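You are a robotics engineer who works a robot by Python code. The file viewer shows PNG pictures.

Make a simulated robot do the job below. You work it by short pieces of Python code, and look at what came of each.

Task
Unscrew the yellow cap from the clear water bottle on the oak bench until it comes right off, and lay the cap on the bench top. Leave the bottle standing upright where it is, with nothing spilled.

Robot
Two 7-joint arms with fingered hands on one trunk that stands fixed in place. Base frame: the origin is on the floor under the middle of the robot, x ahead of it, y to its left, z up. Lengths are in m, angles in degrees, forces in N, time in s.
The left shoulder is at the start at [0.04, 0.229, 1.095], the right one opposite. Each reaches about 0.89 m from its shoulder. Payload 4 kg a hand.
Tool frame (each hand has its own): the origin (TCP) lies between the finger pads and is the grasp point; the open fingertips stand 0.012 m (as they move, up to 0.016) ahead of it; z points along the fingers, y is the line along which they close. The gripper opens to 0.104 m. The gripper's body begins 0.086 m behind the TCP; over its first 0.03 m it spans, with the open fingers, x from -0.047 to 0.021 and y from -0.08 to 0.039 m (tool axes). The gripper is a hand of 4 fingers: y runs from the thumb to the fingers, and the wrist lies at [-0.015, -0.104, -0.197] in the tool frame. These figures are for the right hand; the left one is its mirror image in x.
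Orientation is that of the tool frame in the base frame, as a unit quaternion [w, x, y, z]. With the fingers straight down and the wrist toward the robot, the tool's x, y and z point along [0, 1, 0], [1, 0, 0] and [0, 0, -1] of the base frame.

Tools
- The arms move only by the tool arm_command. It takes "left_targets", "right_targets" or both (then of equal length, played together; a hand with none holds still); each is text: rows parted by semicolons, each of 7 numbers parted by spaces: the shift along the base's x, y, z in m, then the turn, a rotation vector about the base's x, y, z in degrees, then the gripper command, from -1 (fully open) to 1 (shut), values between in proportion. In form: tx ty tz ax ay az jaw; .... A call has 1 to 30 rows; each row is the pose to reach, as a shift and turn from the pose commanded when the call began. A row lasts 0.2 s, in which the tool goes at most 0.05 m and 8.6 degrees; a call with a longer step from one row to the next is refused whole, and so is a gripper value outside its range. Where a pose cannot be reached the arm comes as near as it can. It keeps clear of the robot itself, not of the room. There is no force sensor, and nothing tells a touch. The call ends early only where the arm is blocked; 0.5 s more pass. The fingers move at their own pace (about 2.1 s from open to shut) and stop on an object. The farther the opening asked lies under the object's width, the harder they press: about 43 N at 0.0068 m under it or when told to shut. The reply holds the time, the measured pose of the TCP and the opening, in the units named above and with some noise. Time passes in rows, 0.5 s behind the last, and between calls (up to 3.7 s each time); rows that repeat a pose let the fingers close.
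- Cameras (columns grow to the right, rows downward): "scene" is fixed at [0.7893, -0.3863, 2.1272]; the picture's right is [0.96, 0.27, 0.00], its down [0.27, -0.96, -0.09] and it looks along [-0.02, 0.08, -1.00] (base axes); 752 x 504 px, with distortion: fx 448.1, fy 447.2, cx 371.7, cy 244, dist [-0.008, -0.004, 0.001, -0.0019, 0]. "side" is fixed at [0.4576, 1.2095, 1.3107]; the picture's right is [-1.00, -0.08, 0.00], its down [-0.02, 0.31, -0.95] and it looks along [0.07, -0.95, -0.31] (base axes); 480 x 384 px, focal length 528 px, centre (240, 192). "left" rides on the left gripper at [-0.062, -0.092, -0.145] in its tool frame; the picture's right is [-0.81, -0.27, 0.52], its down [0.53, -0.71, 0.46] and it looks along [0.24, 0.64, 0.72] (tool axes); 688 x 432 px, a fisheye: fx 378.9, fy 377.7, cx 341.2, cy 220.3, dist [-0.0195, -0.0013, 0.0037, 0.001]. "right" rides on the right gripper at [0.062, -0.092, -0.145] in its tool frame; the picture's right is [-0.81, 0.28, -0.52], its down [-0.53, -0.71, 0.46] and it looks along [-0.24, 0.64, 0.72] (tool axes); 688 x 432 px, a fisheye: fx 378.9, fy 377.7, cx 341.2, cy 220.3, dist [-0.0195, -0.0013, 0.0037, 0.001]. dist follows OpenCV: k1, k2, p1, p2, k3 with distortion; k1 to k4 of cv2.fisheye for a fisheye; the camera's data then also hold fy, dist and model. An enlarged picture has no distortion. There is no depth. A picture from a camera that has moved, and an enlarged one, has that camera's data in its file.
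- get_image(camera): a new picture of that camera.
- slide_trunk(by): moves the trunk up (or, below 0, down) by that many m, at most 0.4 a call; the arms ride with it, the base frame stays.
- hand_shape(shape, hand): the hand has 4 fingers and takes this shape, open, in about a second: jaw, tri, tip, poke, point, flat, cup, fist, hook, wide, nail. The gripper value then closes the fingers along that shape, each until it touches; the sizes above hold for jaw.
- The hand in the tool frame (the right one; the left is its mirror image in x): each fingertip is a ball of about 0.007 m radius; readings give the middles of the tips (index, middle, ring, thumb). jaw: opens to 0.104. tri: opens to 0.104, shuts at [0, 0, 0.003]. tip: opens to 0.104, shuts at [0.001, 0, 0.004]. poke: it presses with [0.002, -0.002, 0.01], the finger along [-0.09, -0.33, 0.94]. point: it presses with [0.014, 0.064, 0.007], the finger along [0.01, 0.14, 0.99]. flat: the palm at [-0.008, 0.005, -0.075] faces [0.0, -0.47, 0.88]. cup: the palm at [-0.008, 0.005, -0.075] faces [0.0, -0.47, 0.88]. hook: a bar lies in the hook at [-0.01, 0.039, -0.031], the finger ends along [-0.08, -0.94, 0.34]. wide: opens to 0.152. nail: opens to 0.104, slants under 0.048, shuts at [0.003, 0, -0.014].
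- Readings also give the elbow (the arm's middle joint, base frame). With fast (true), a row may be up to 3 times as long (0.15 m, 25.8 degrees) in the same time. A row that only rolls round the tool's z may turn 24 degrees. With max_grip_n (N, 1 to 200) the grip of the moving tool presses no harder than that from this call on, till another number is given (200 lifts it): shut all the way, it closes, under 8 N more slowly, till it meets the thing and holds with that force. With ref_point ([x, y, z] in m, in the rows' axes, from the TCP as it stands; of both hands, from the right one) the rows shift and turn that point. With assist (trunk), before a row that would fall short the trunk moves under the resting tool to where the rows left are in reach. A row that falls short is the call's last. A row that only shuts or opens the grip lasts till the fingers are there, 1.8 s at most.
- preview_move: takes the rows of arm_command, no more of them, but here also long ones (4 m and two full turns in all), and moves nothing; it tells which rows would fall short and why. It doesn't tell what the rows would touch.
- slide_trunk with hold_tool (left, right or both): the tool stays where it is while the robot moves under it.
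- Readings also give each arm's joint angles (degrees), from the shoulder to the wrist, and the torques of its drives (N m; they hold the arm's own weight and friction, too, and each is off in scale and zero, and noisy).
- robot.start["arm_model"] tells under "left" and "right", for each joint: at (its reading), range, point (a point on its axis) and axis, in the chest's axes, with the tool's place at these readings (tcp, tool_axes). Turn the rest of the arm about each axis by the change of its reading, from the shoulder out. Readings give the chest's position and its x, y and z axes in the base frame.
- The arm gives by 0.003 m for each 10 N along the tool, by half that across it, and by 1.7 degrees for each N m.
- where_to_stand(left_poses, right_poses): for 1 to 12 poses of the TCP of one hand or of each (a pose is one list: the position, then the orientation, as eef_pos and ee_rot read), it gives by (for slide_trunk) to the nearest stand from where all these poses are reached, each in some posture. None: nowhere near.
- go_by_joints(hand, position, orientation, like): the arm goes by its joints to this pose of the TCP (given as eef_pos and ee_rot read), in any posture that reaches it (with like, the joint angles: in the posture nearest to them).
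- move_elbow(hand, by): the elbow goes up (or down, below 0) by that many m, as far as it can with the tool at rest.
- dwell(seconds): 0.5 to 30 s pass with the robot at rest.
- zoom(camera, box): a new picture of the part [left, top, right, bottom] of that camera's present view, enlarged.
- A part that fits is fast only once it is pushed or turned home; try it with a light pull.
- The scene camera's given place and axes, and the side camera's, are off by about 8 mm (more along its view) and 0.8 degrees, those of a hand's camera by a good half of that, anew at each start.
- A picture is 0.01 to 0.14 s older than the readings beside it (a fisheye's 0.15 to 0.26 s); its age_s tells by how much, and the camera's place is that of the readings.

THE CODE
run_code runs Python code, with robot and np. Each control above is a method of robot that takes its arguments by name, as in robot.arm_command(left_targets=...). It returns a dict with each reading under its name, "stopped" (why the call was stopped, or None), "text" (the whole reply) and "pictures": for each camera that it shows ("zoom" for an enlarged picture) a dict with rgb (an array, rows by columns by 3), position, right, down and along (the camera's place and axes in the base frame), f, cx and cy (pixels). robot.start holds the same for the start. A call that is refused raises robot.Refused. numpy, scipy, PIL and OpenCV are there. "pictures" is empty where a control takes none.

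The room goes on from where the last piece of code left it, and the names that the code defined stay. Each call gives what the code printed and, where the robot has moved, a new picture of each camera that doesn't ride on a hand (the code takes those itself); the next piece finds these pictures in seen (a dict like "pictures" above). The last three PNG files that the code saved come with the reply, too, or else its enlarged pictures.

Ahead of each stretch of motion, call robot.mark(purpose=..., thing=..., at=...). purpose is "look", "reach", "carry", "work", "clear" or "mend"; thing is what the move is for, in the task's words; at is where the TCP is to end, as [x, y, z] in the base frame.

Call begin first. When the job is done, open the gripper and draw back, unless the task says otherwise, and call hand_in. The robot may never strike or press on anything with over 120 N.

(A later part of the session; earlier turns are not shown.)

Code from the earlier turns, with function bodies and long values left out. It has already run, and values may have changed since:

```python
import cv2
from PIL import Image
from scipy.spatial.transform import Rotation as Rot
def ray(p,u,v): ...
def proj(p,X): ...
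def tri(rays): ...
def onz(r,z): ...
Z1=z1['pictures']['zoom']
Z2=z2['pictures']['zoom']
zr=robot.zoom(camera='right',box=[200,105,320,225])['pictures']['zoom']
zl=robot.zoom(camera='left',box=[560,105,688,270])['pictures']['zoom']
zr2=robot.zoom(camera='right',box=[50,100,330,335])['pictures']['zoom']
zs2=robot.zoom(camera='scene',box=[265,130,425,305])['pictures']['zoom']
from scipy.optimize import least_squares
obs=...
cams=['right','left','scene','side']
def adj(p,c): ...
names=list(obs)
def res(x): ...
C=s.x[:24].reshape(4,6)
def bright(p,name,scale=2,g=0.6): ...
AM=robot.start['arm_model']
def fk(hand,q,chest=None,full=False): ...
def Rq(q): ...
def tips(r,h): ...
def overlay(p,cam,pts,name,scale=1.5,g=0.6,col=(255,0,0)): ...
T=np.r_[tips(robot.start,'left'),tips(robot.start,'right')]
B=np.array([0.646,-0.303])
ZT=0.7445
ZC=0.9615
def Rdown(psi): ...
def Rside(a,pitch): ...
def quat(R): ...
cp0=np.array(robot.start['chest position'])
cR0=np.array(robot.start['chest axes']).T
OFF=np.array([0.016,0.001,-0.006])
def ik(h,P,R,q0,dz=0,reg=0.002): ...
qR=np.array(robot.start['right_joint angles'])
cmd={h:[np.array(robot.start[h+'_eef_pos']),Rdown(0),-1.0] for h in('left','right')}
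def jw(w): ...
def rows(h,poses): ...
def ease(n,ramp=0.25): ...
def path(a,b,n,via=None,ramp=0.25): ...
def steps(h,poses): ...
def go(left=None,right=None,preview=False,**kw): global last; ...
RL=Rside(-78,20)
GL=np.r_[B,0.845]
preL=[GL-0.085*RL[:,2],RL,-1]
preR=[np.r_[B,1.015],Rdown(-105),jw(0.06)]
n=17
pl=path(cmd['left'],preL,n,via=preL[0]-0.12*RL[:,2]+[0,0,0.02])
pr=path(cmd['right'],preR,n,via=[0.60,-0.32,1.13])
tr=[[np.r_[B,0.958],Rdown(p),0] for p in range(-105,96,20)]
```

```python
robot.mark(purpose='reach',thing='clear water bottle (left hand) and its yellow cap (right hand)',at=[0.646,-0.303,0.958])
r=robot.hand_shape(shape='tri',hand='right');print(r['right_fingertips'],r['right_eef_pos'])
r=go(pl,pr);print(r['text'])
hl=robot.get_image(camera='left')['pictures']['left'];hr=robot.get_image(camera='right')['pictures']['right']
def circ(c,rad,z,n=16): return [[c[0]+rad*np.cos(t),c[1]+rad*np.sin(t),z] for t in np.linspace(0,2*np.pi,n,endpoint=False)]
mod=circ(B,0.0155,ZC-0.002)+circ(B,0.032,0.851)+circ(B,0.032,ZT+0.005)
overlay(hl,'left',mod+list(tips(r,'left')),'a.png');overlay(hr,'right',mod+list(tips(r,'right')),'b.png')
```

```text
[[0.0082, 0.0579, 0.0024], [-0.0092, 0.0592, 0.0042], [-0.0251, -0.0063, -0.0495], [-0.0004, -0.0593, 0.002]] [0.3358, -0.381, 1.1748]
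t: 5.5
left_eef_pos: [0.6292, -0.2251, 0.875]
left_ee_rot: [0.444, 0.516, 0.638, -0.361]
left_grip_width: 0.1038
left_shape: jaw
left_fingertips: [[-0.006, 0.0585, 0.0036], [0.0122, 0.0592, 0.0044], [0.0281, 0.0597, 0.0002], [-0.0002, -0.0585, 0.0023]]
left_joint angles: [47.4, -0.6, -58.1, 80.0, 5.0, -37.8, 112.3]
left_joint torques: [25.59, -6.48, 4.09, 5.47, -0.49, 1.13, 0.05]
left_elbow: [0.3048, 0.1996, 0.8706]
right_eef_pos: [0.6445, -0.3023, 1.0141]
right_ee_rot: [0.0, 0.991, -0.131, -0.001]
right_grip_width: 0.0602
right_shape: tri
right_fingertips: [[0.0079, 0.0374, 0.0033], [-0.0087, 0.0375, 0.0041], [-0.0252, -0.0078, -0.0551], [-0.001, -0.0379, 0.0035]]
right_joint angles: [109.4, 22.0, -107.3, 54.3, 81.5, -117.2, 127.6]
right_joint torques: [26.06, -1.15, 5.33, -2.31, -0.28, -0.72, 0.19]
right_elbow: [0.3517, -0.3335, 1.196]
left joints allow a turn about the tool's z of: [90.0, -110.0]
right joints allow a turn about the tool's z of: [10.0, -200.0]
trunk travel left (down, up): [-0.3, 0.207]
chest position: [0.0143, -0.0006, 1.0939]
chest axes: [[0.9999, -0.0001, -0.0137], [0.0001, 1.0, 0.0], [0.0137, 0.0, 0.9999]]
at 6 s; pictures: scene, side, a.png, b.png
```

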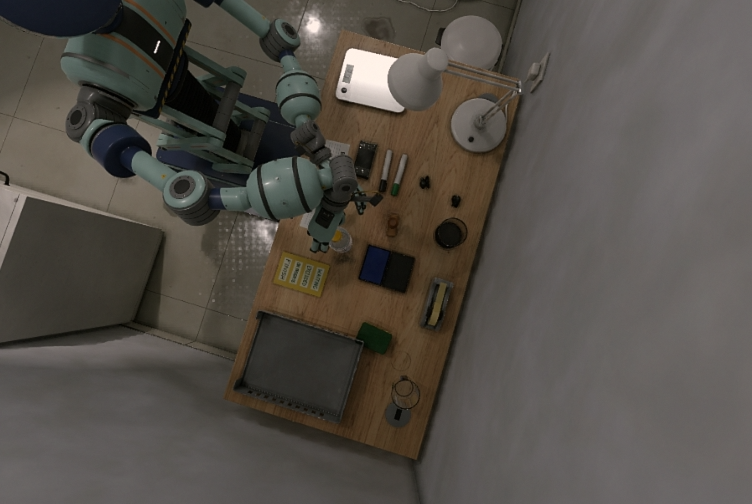

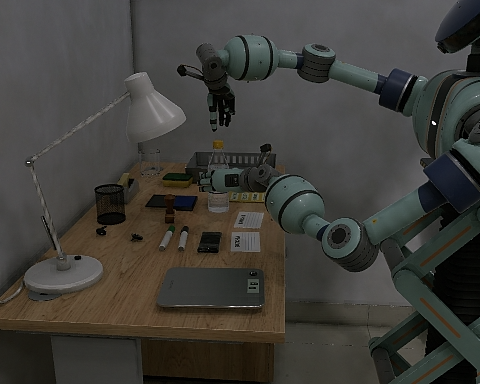

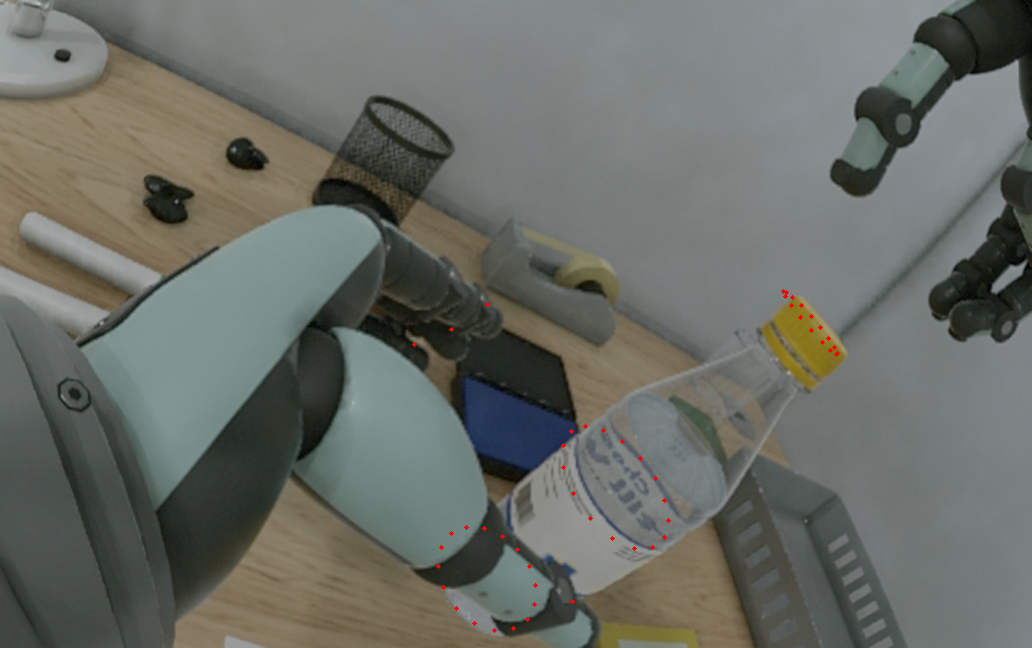

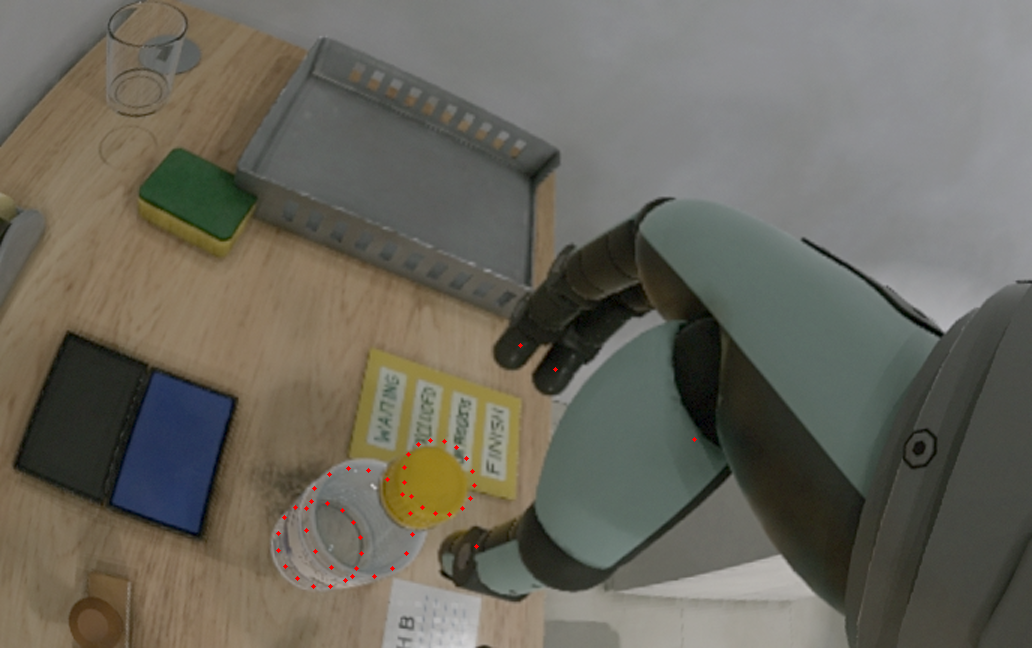

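```python
r1=r
zr3=robot.zoom(camera='right',box=[170,215,360,405])['pictures']['zoom']
zl3=robot.zoom(camera='left',box=[480,175,590,285])['pictures']['zoom']
zr4=robot.zoom(camera='right',box=[0,200,170,432])['pictures']['zoom']
bright(zr3,'a.png',1.5);bright(zl3,'b.png',1.5);bright(zr4,'c.png',1.5)
```

```text
at 6 s; pictures: a.png, b.png, c.png
```

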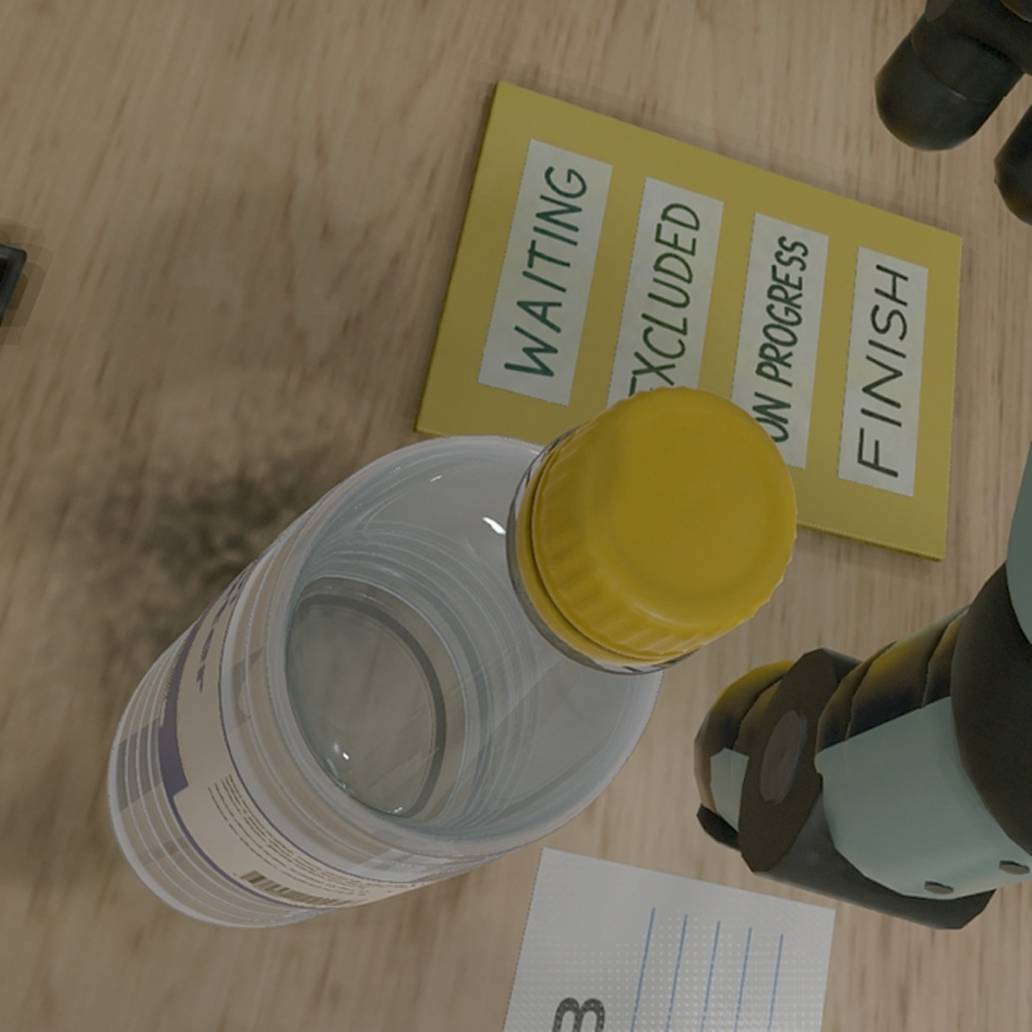

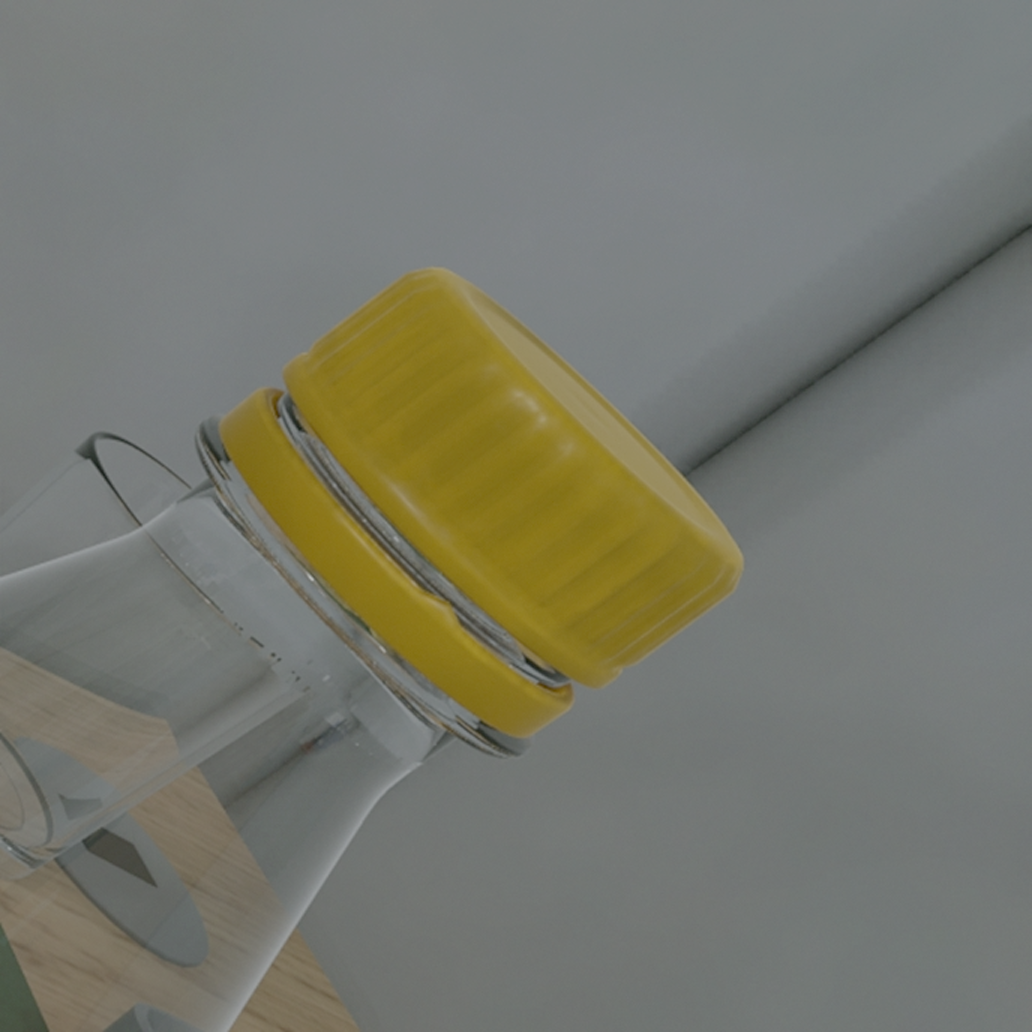

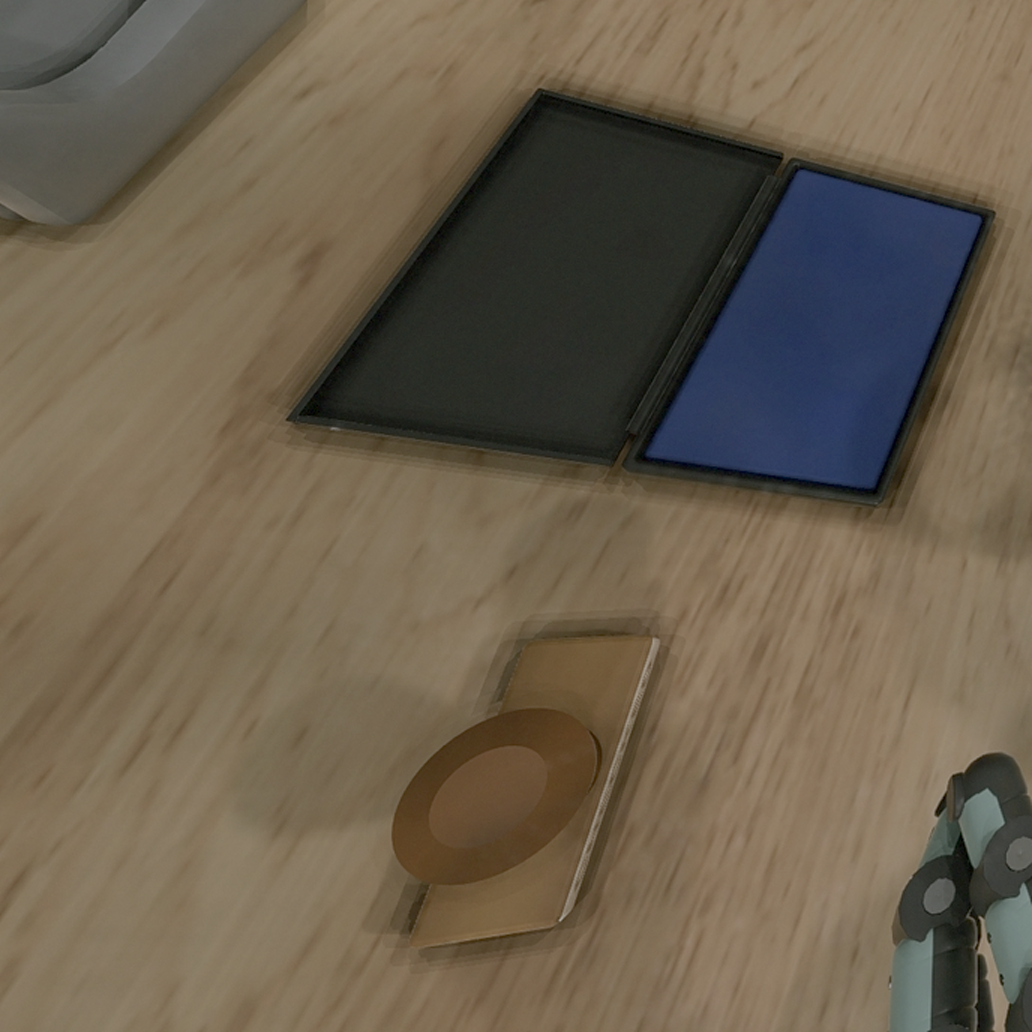

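```python
def s15(u,v): return ((u+.5)/1.5-.5,(v+.5)/1.5-.5)
obs['cap']=[('right',zr,463,158),('scene',Z1,346,221),('side',Z2,232,48),('right',zr3,*s15(692,511)),('left',zl3,*s15(592,407))]
obs['Y1'].append(('right',zr3,*s15(416,430)));obs['Y2'].append(('right',zr3,*s15(945,557)));obs['Y3'].append(('right',zr3,*s15(962,237)))
obs['B_tr'].append(('right',zr3,*s15(542,847)));obs['B_br'].append(('right',zr3,*s15(835,909)))
obs['stamp'].append(('right',zr4,*s15(488,797)))
obs['Y4']=[('right',zr3,*s15(498,82)),('right',zr2,652,420),('scene',zs2,305,479)]
obs['P1']=[('right',zr4,*s15(644,457)),('left',zl,84,319),('scene',zs2,504,349)]
obs['P2']=[('right',zr4,*s15(875,490)),('left',zl,192,402),('scene',zs2,447,333)]
obs['P3']=[('right',zr4,*s15(797,167)),('left',zl,299,196),('scene',zs2,478,443),('right',zr,596,417)]
obs['P4']=[('right',zr4,*s15(985,214)),('left',zl,433,271),('scene',zs2,419,424),('right',zr,537,526)]
def adjc(p,c):
    q=dict(p);M=np.stack([p['right'],p['down'],p['along']],1)
    q['position']=np.array(p['position'])+M@c[:3]
    M2=M@Rot.from_rotvec(c[3:]).as_matrix()
    q['right'],q['down'],q['along']=M2.T
    return q
def BA():
    global C2,XX,names
    names=list(obs)
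    X0=np.array([tri([ray(p,u,v) for c,p,u,v in obs[n]])[0] for n in names])
    def res(x):
        C=x[:24].reshape(4,6);X=x[24:].reshape(-1,3);r=[]
        for i,n in enumerate(names):
            for c,p,u,v in obs[n]:
                s=max(1.0,p['f']*(0.0018 if c in('left','right') else 0.0007))*(1.5 if n in('stamp',) else 1)
                r+=list((proj(adjc(p,C[cams.index(c)]),X[i])[0]-[u,v])/s)
        for j in range(4):
            k=0.55 if j<2 else 1
            r+=list(C[j,:3]/(np.array([0.005,0.005,0.008])*k))+list(C[j,3:]/np.radians(0.5*k))
        r+=list((X[:8,2]-X[:8,2].mean())/0.0003)
        return np.array(r)
    s=least_squares(res,np.r_[np.zeros(24),X0.ravel()])
    C2=s.x[:24].reshape(4,6);XX=s.x[24:].reshape(-1,3)
    np.set_printoptions(precision=4,suppress=True,linewidth=150)
    print(C2[:,:3],np.degrees(C2[:,3:]))
    sd=np.sqrt(np.diag(np.linalg.inv(s.jac.T@s.jac)))[24:].reshape(-1,3)
    for n,x,d in zip(names,XX,sd):print(n,x,d)
    print(s.cost,np.abs(s.fun).max())
BA()
def cal(p,c): return adjc(p,C2[cams.index(c)])
def overlay(p,cam,pts,name,scale=1.5,g=0.6,col=(255,0,0)):
    q=cal(p,cam)
    im=(255*(p['rgb']/255.)**g).astype(np.uint8)
    im=cv2.resize(im,None,fx=scale,fy=scale,interpolation=cv2.INTER_CUBIC)
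    for u,v in proj(q,np.array(pts)):
        if abs(u)<5000 and abs(v)<5000: cv2.circle(im,(int((u+.5)*scale),int((v+.5)*scale)),2,col,-1)
    Image.fromarray(im).save(name)
cap=XX[names.index('cap')]
mod=circ(cap,0.0153,cap[2]-0.002)+circ(cap,0.0153,cap[2]-0.014)+circ(cap,0.032,0.851)+circ(cap,0.032,ZT+0.005)
overlay(zl3,'left',mod,'a.png');overlay(zr3,'right',mod+list(tips(r1,'right')),'b.png');overlay(hl,'left',mod+list(tips(r1,'left'))+list(tips(r1,'right')),'c.png')
```

```text
[[ 0.0017 -0.0021 -0.0007]
 [-0.003  -0.0051  0.0019]
 [-0.0024 -0.0048  0.0157]
 [-0.0027  0.0023 -0.0006]] [[ 0.3949 -0.0854 -0.1028]
 [ 0.5751  0.1048 -0.4323]
 [-0.4206 -0.764  -0.6953]
 [-0.2285 -0.2274 -0.1812]]
A_tl [ 0.5838 -0.0023  0.7502] [0.0011 0.0016 0.0021]
A_tr [ 0.5931 -0.1289  0.7501] [0.0009 0.0012 0.0021]
A_br [ 0.5175 -0.1338  0.7501] [0.0009 0.0012 0.0021]
A_bl [ 0.5087 -0.0081  0.7501] [0.0011 0.0016 0.0021]
B_tl [ 0.5921 -0.1669  0.7501] [0.0009 0.0011 0.0021]
B_tr [ 0.5855 -0.2936  0.7501] [0.0007 0.0007 0.0021]
B_br [ 0.5099 -0.2896  0.7501] [0.0007 0.0007 0.0021]
B_bl [ 0.5164 -0.1633  0.7501] [0.0008 0.0011 0.0021]
Y1 [ 0.6356 -0.3793  0.751 ] [0.0007 0.0007 0.0024]
Y2 [ 0.4862 -0.3793  0.7539] [0.0007 0.0007 0.0023]
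Y3 [ 0.4865 -0.4782  0.7537] [0.0007 0.0008 0.0024]
cap [ 0.649  -0.3008  0.9656] [0.0008 0.0008 0.0015]
stamp [ 0.7817 -0.2075  0.824 ] [0.0012 0.0011 0.0024]
Y4 [ 0.6357 -0.4781  0.7536] [0.0008 0.0009 0.0026]
P1 [ 0.7971 -0.2874  0.7624] [0.0012 0.001  0.0031]
P2 [ 0.7334 -0.2879  0.7629] [0.001  0.0009 0.0029]
P3 [ 0.7983 -0.3905  0.761 ] [0.0011 0.001  0.0027]
P4 [ 0.7337 -0.3896  0.7631] [0.0009 0.0009 0.0026]
30.6423848836002 2.0912438466333376
at 6 s; pictures: a.png, b.png, c.png
```

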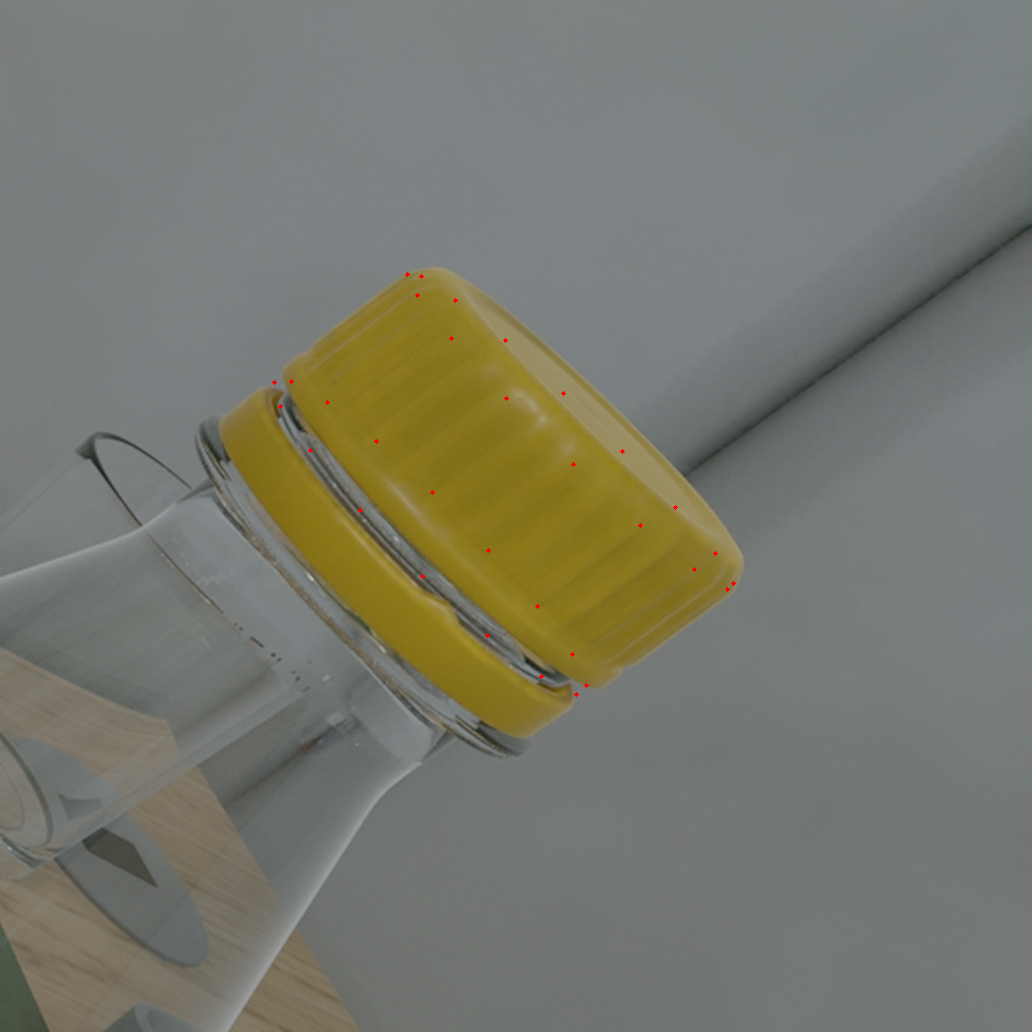

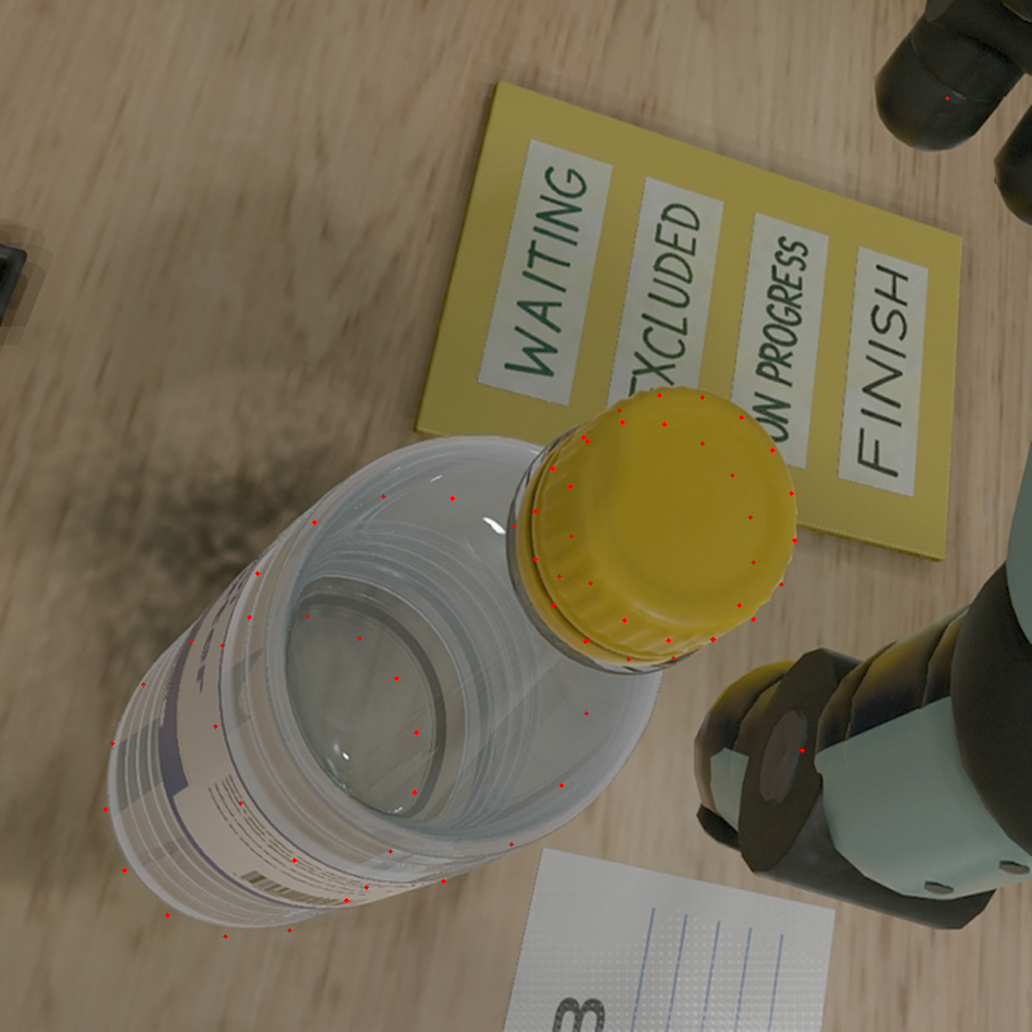

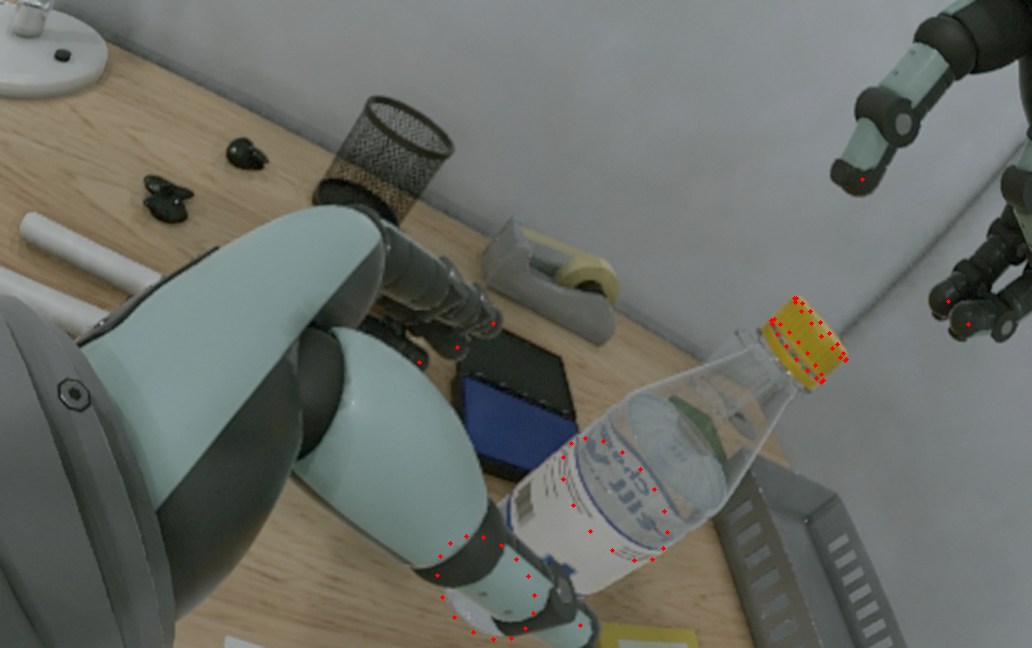

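```python
B=cap[:2].copy();ZC=cap[2];ZT=0.750
GL=np.r_[B,0.848]+0.005*RL[:,2]
robot.mark(purpose='reach',thing='clear water bottle',at=GL.tolist())
pl=path(cmd['left'],[GL,RL,jw(0.09)],6,ramp=0.35)
pl+=[[GL,RL,jw(0.074)],[GL,RL,1.0]]
r=go(left=pl,max_grip_n=28);print(r['text'])
hl=robot.get_image(camera='left')['pictures']['left'];hr=robot.get_image(camera='right')['pictures']['right']
mod=circ(cap,0.0153,cap[2]-0.002)+circ(cap,0.0153,cap[2]-0.013)
zr5=robot.zoom(camera='right',box=[170,215,360,405])['pictures']['zoom']
overlay(hl,'left',mod+list(tips(r,'left'))+list(tips(r,'right')),'a.png');overlay(zr5,'right',mod+list(tips(r,'left')),'b.png')
```

```text
t: 9.6
left_eef_pos: [0.6491, -0.3054, 0.8467]
left_ee_rot: [0.444, 0.516, 0.638, -0.36]
left_grip_width: 0.0483
left_shape: jaw
left_fingertips: [[-0.0061, 0.0334, 0.0047], [0.0105, 0.0343, 0.0039], [0.0278, 0.0356, -0.0001], [0.0002, -0.0342, 0.0035]]
left_joint angles: [58.4, -12.6, -72.6, 54.1, -4.1, -27.2, 135.3]
left_joint torques: [27.04, -7.32, 3.6, 3.63, -0.55, 0.64, 0.03]
left_elbow: [0.3258, 0.1272, 0.9278]
right_eef_pos: [0.645, -0.3026, 1.0138]
right_ee_rot: [0.0, 0.991, -0.131, -0.002]
right_grip_width: 0.0602
right_shape: tri
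right_fingertips: [[0.0079, 0.0374, 0.0033], [-0.0087, 0.0375, 0.0041], [-0.0252, -0.0078, -0.0551], [-0.001, -0.0379, 0.0035]]
right_joint angles: [109.4, 21.9, -107.3, 54.1, 81.5, -117.3, 127.4]
right_joint torques: [25.86, -1.51, 4.96, -2.26, -0.31, -0.62, 0.13]
right_elbow: [0.3517, -0.3335, 1.196]
left joints allow a turn about the tool's z of: [20.0, -60.0]
trunk travel left (down, up): [-0.3, 0.207]
chest position: [0.0146, -0.0007, 1.0934]
chest axes: [[0.9999, 0.0, -0.014], [0.0, 1.0, 0.0001], [0.014, -0.0001, 0.9999]]
at 10 s; pictures: scene, side, a.png, b.png
```

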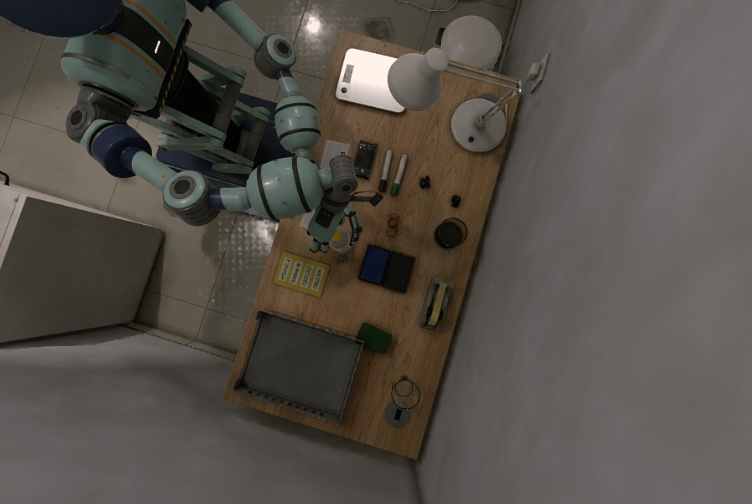

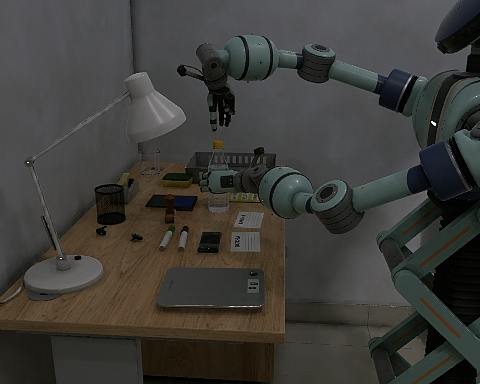

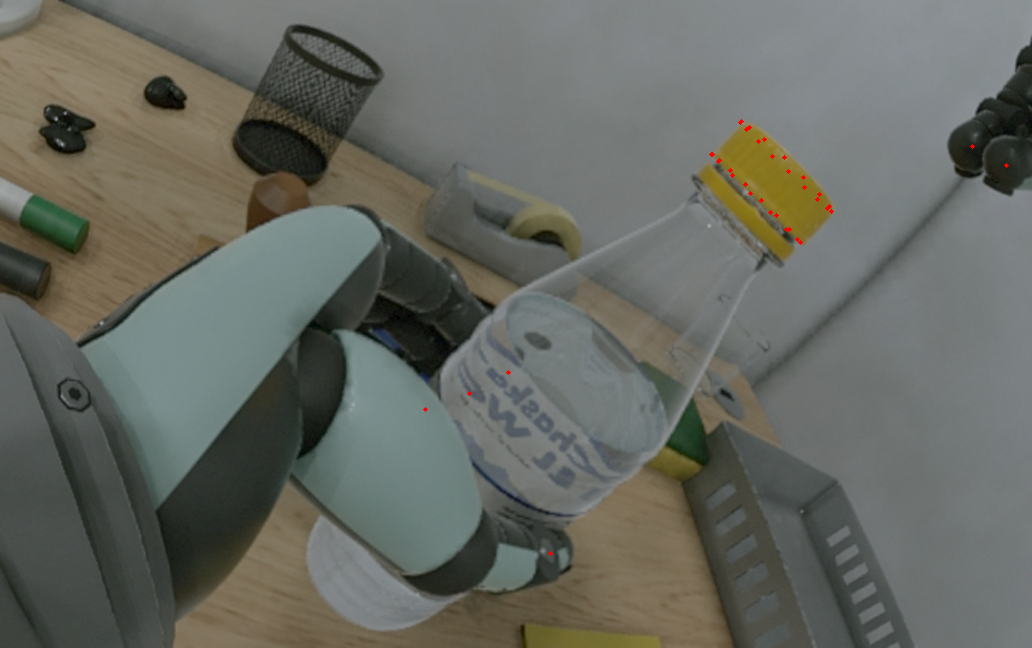

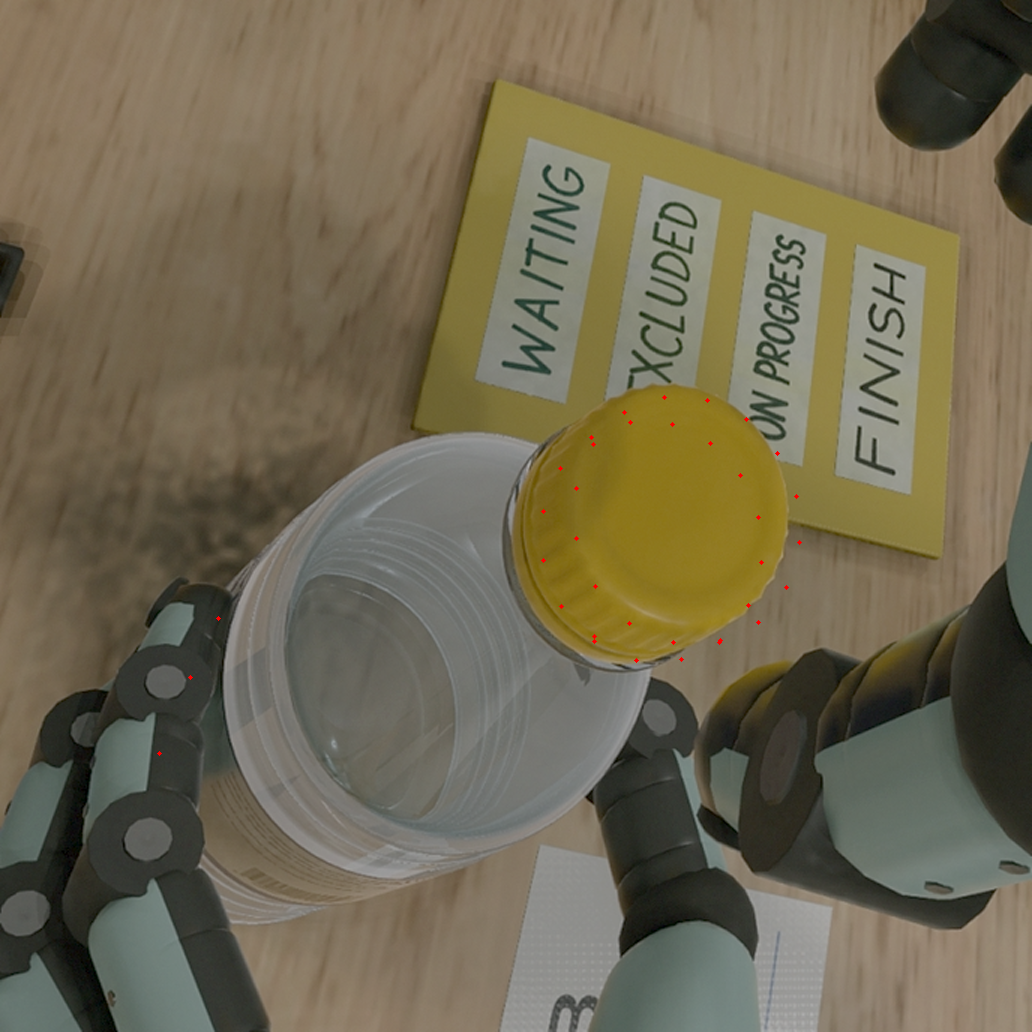

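```python
r2=r
z6=robot.zoom(camera='side',box=[178,135,258,217])['pictures']['zoom'];bright(z6,'a.png')
z7=robot.zoom(camera='left',box=[190,60,580,432])['pictures']['zoom'];bright(z7,'b.png',1.5)
z8=robot.zoom(camera='scene',box=[310,200,380,265])['pictures']['zoom'];bright(z8,'c.png',1.5)
```

```text
at 10 s; pictures: a.png, b.png, c.png
```

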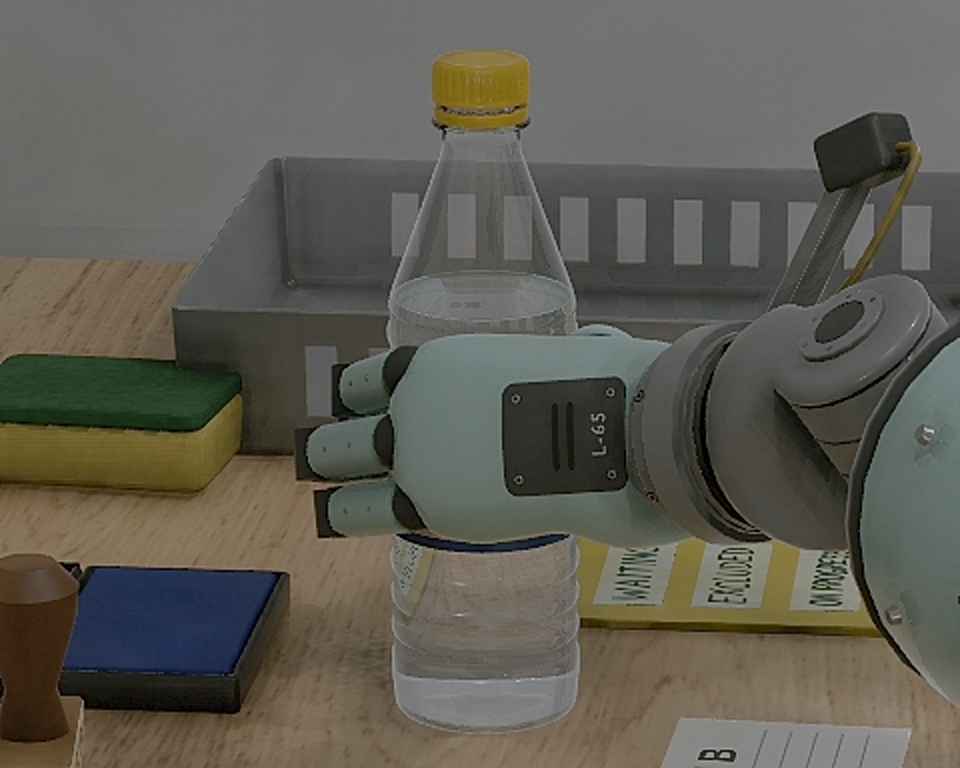

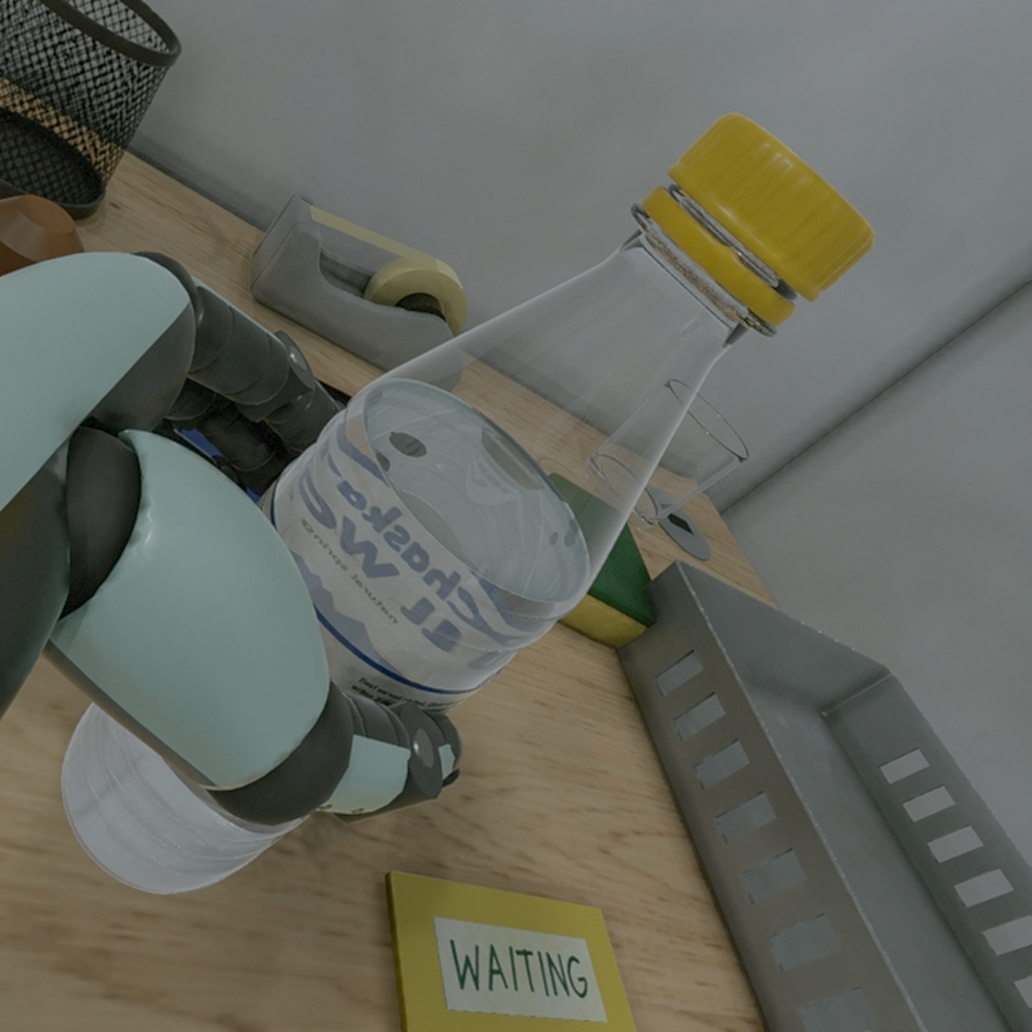

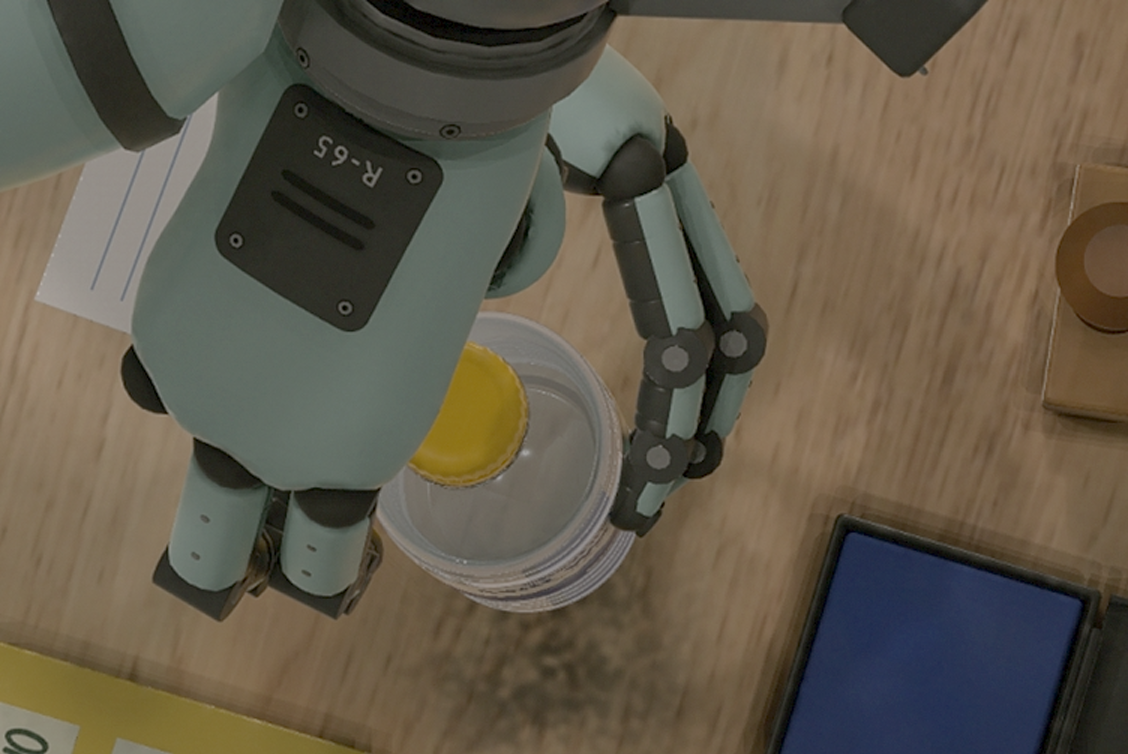

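```python
B=np.array([0.6496,-0.3006]);EO=np.array([0.001,-0.0003,0.0008])
def capPose(psi,z,j):
    R=Rdown(psi);return [np.r_[B,z]+EO-R@np.array([-0.0005,0.0006,0]),R,j]
ZG=ZC-0.003
robot.mark(purpose='reach',thing='yellow cap',at=[B[0],B[1],ZG])
pr=path(cmd['right'],capPose(-105,ZG,jw(0.046)),5,via=capPose(-105,1.0,0)[0],ramp=0.35)
pr+=[capPose(-105,ZG,jw(0.042)),capPose(-105,ZG,1)]
r=go(right=pr,max_grip_n=40);print(r['text'])
def look(r,extra=[]):
    global zl_,zr_,zs_
    zl_=robot.zoom(camera='left',box=[410,10,640,240])['pictures']['zoom']
    zr_=robot.zoom(camera='right',box=[210,190,410,390])['pictures']['zoom']
    zs_=robot.zoom(camera='side',box=[170,115,270,220])['pictures']['zoom']
    m=circ(B,0.0153,ZC-0.002,8)+circ(B,0.0153,ZC-0.013,8)+list(tips(r,'right'))+extra
    overlay(zl_,'left',m,'a.png',1.3);overlay(zr_,'right',m,'b.png',1.3);bright(zs_,'c.png')
look(r)
```

```text
t: 13.4
left_eef_pos: [0.6488, -0.306, 0.848]
left_ee_rot: [0.444, 0.517, 0.637, -0.36]
left_grip_width: 0.0476
left_shape: jaw
left_fingertips: [[-0.0061, 0.0334, 0.0047], [0.0105, 0.0343, 0.0039], [0.0272, 0.0354, -0.0007], [0.0007, -0.035, 0.003]]
left_joint angles: [58.2, -12.4, -72.6, 54.5, -4.2, -27.2, 135.3]
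left_joint torques: [27.39, -6.65, 3.99, 3.45, -0.37, 0.37, -0.02]
left_elbow: [0.3262, 0.1248, 0.9276]
right_eef_pos: [0.6492, -0.3005, 0.9643]
right_ee_rot: [0.001, 0.991, -0.13, -0.001]
right_grip_width: 0.0217
right_shape: tri
right_fingertips: [[0.0025, 0.0184, 0.0048], [-0.0161, 0.0169, 0.0039], [-0.0245, -0.0052, -0.0662], [-0.0019, -0.0172, 0.0022]]
right_joint angles: [107.0, 21.6, -112.8, 55.7, 84.8, -111.2, 131.0]
right_joint torques: [27.29, -2.62, 5.33, -1.6, -0.04, -1.27, 0.11]
right_elbow: [0.3581, -0.3336, 1.1801]
right joints allow a turn about the tool's z of: [20.0, -200.0]
trunk travel left (down, up): [-0.3, 0.207]
chest position: [0.014, 0.0006, 1.0951]
chest axes: [[0.9999, 0.0, -0.014], [0.0, 1.0, 0.0], [0.014, 0.0, 0.9999]]
at 13 s; pictures: scene, side, a.png, b.png, c.png
```

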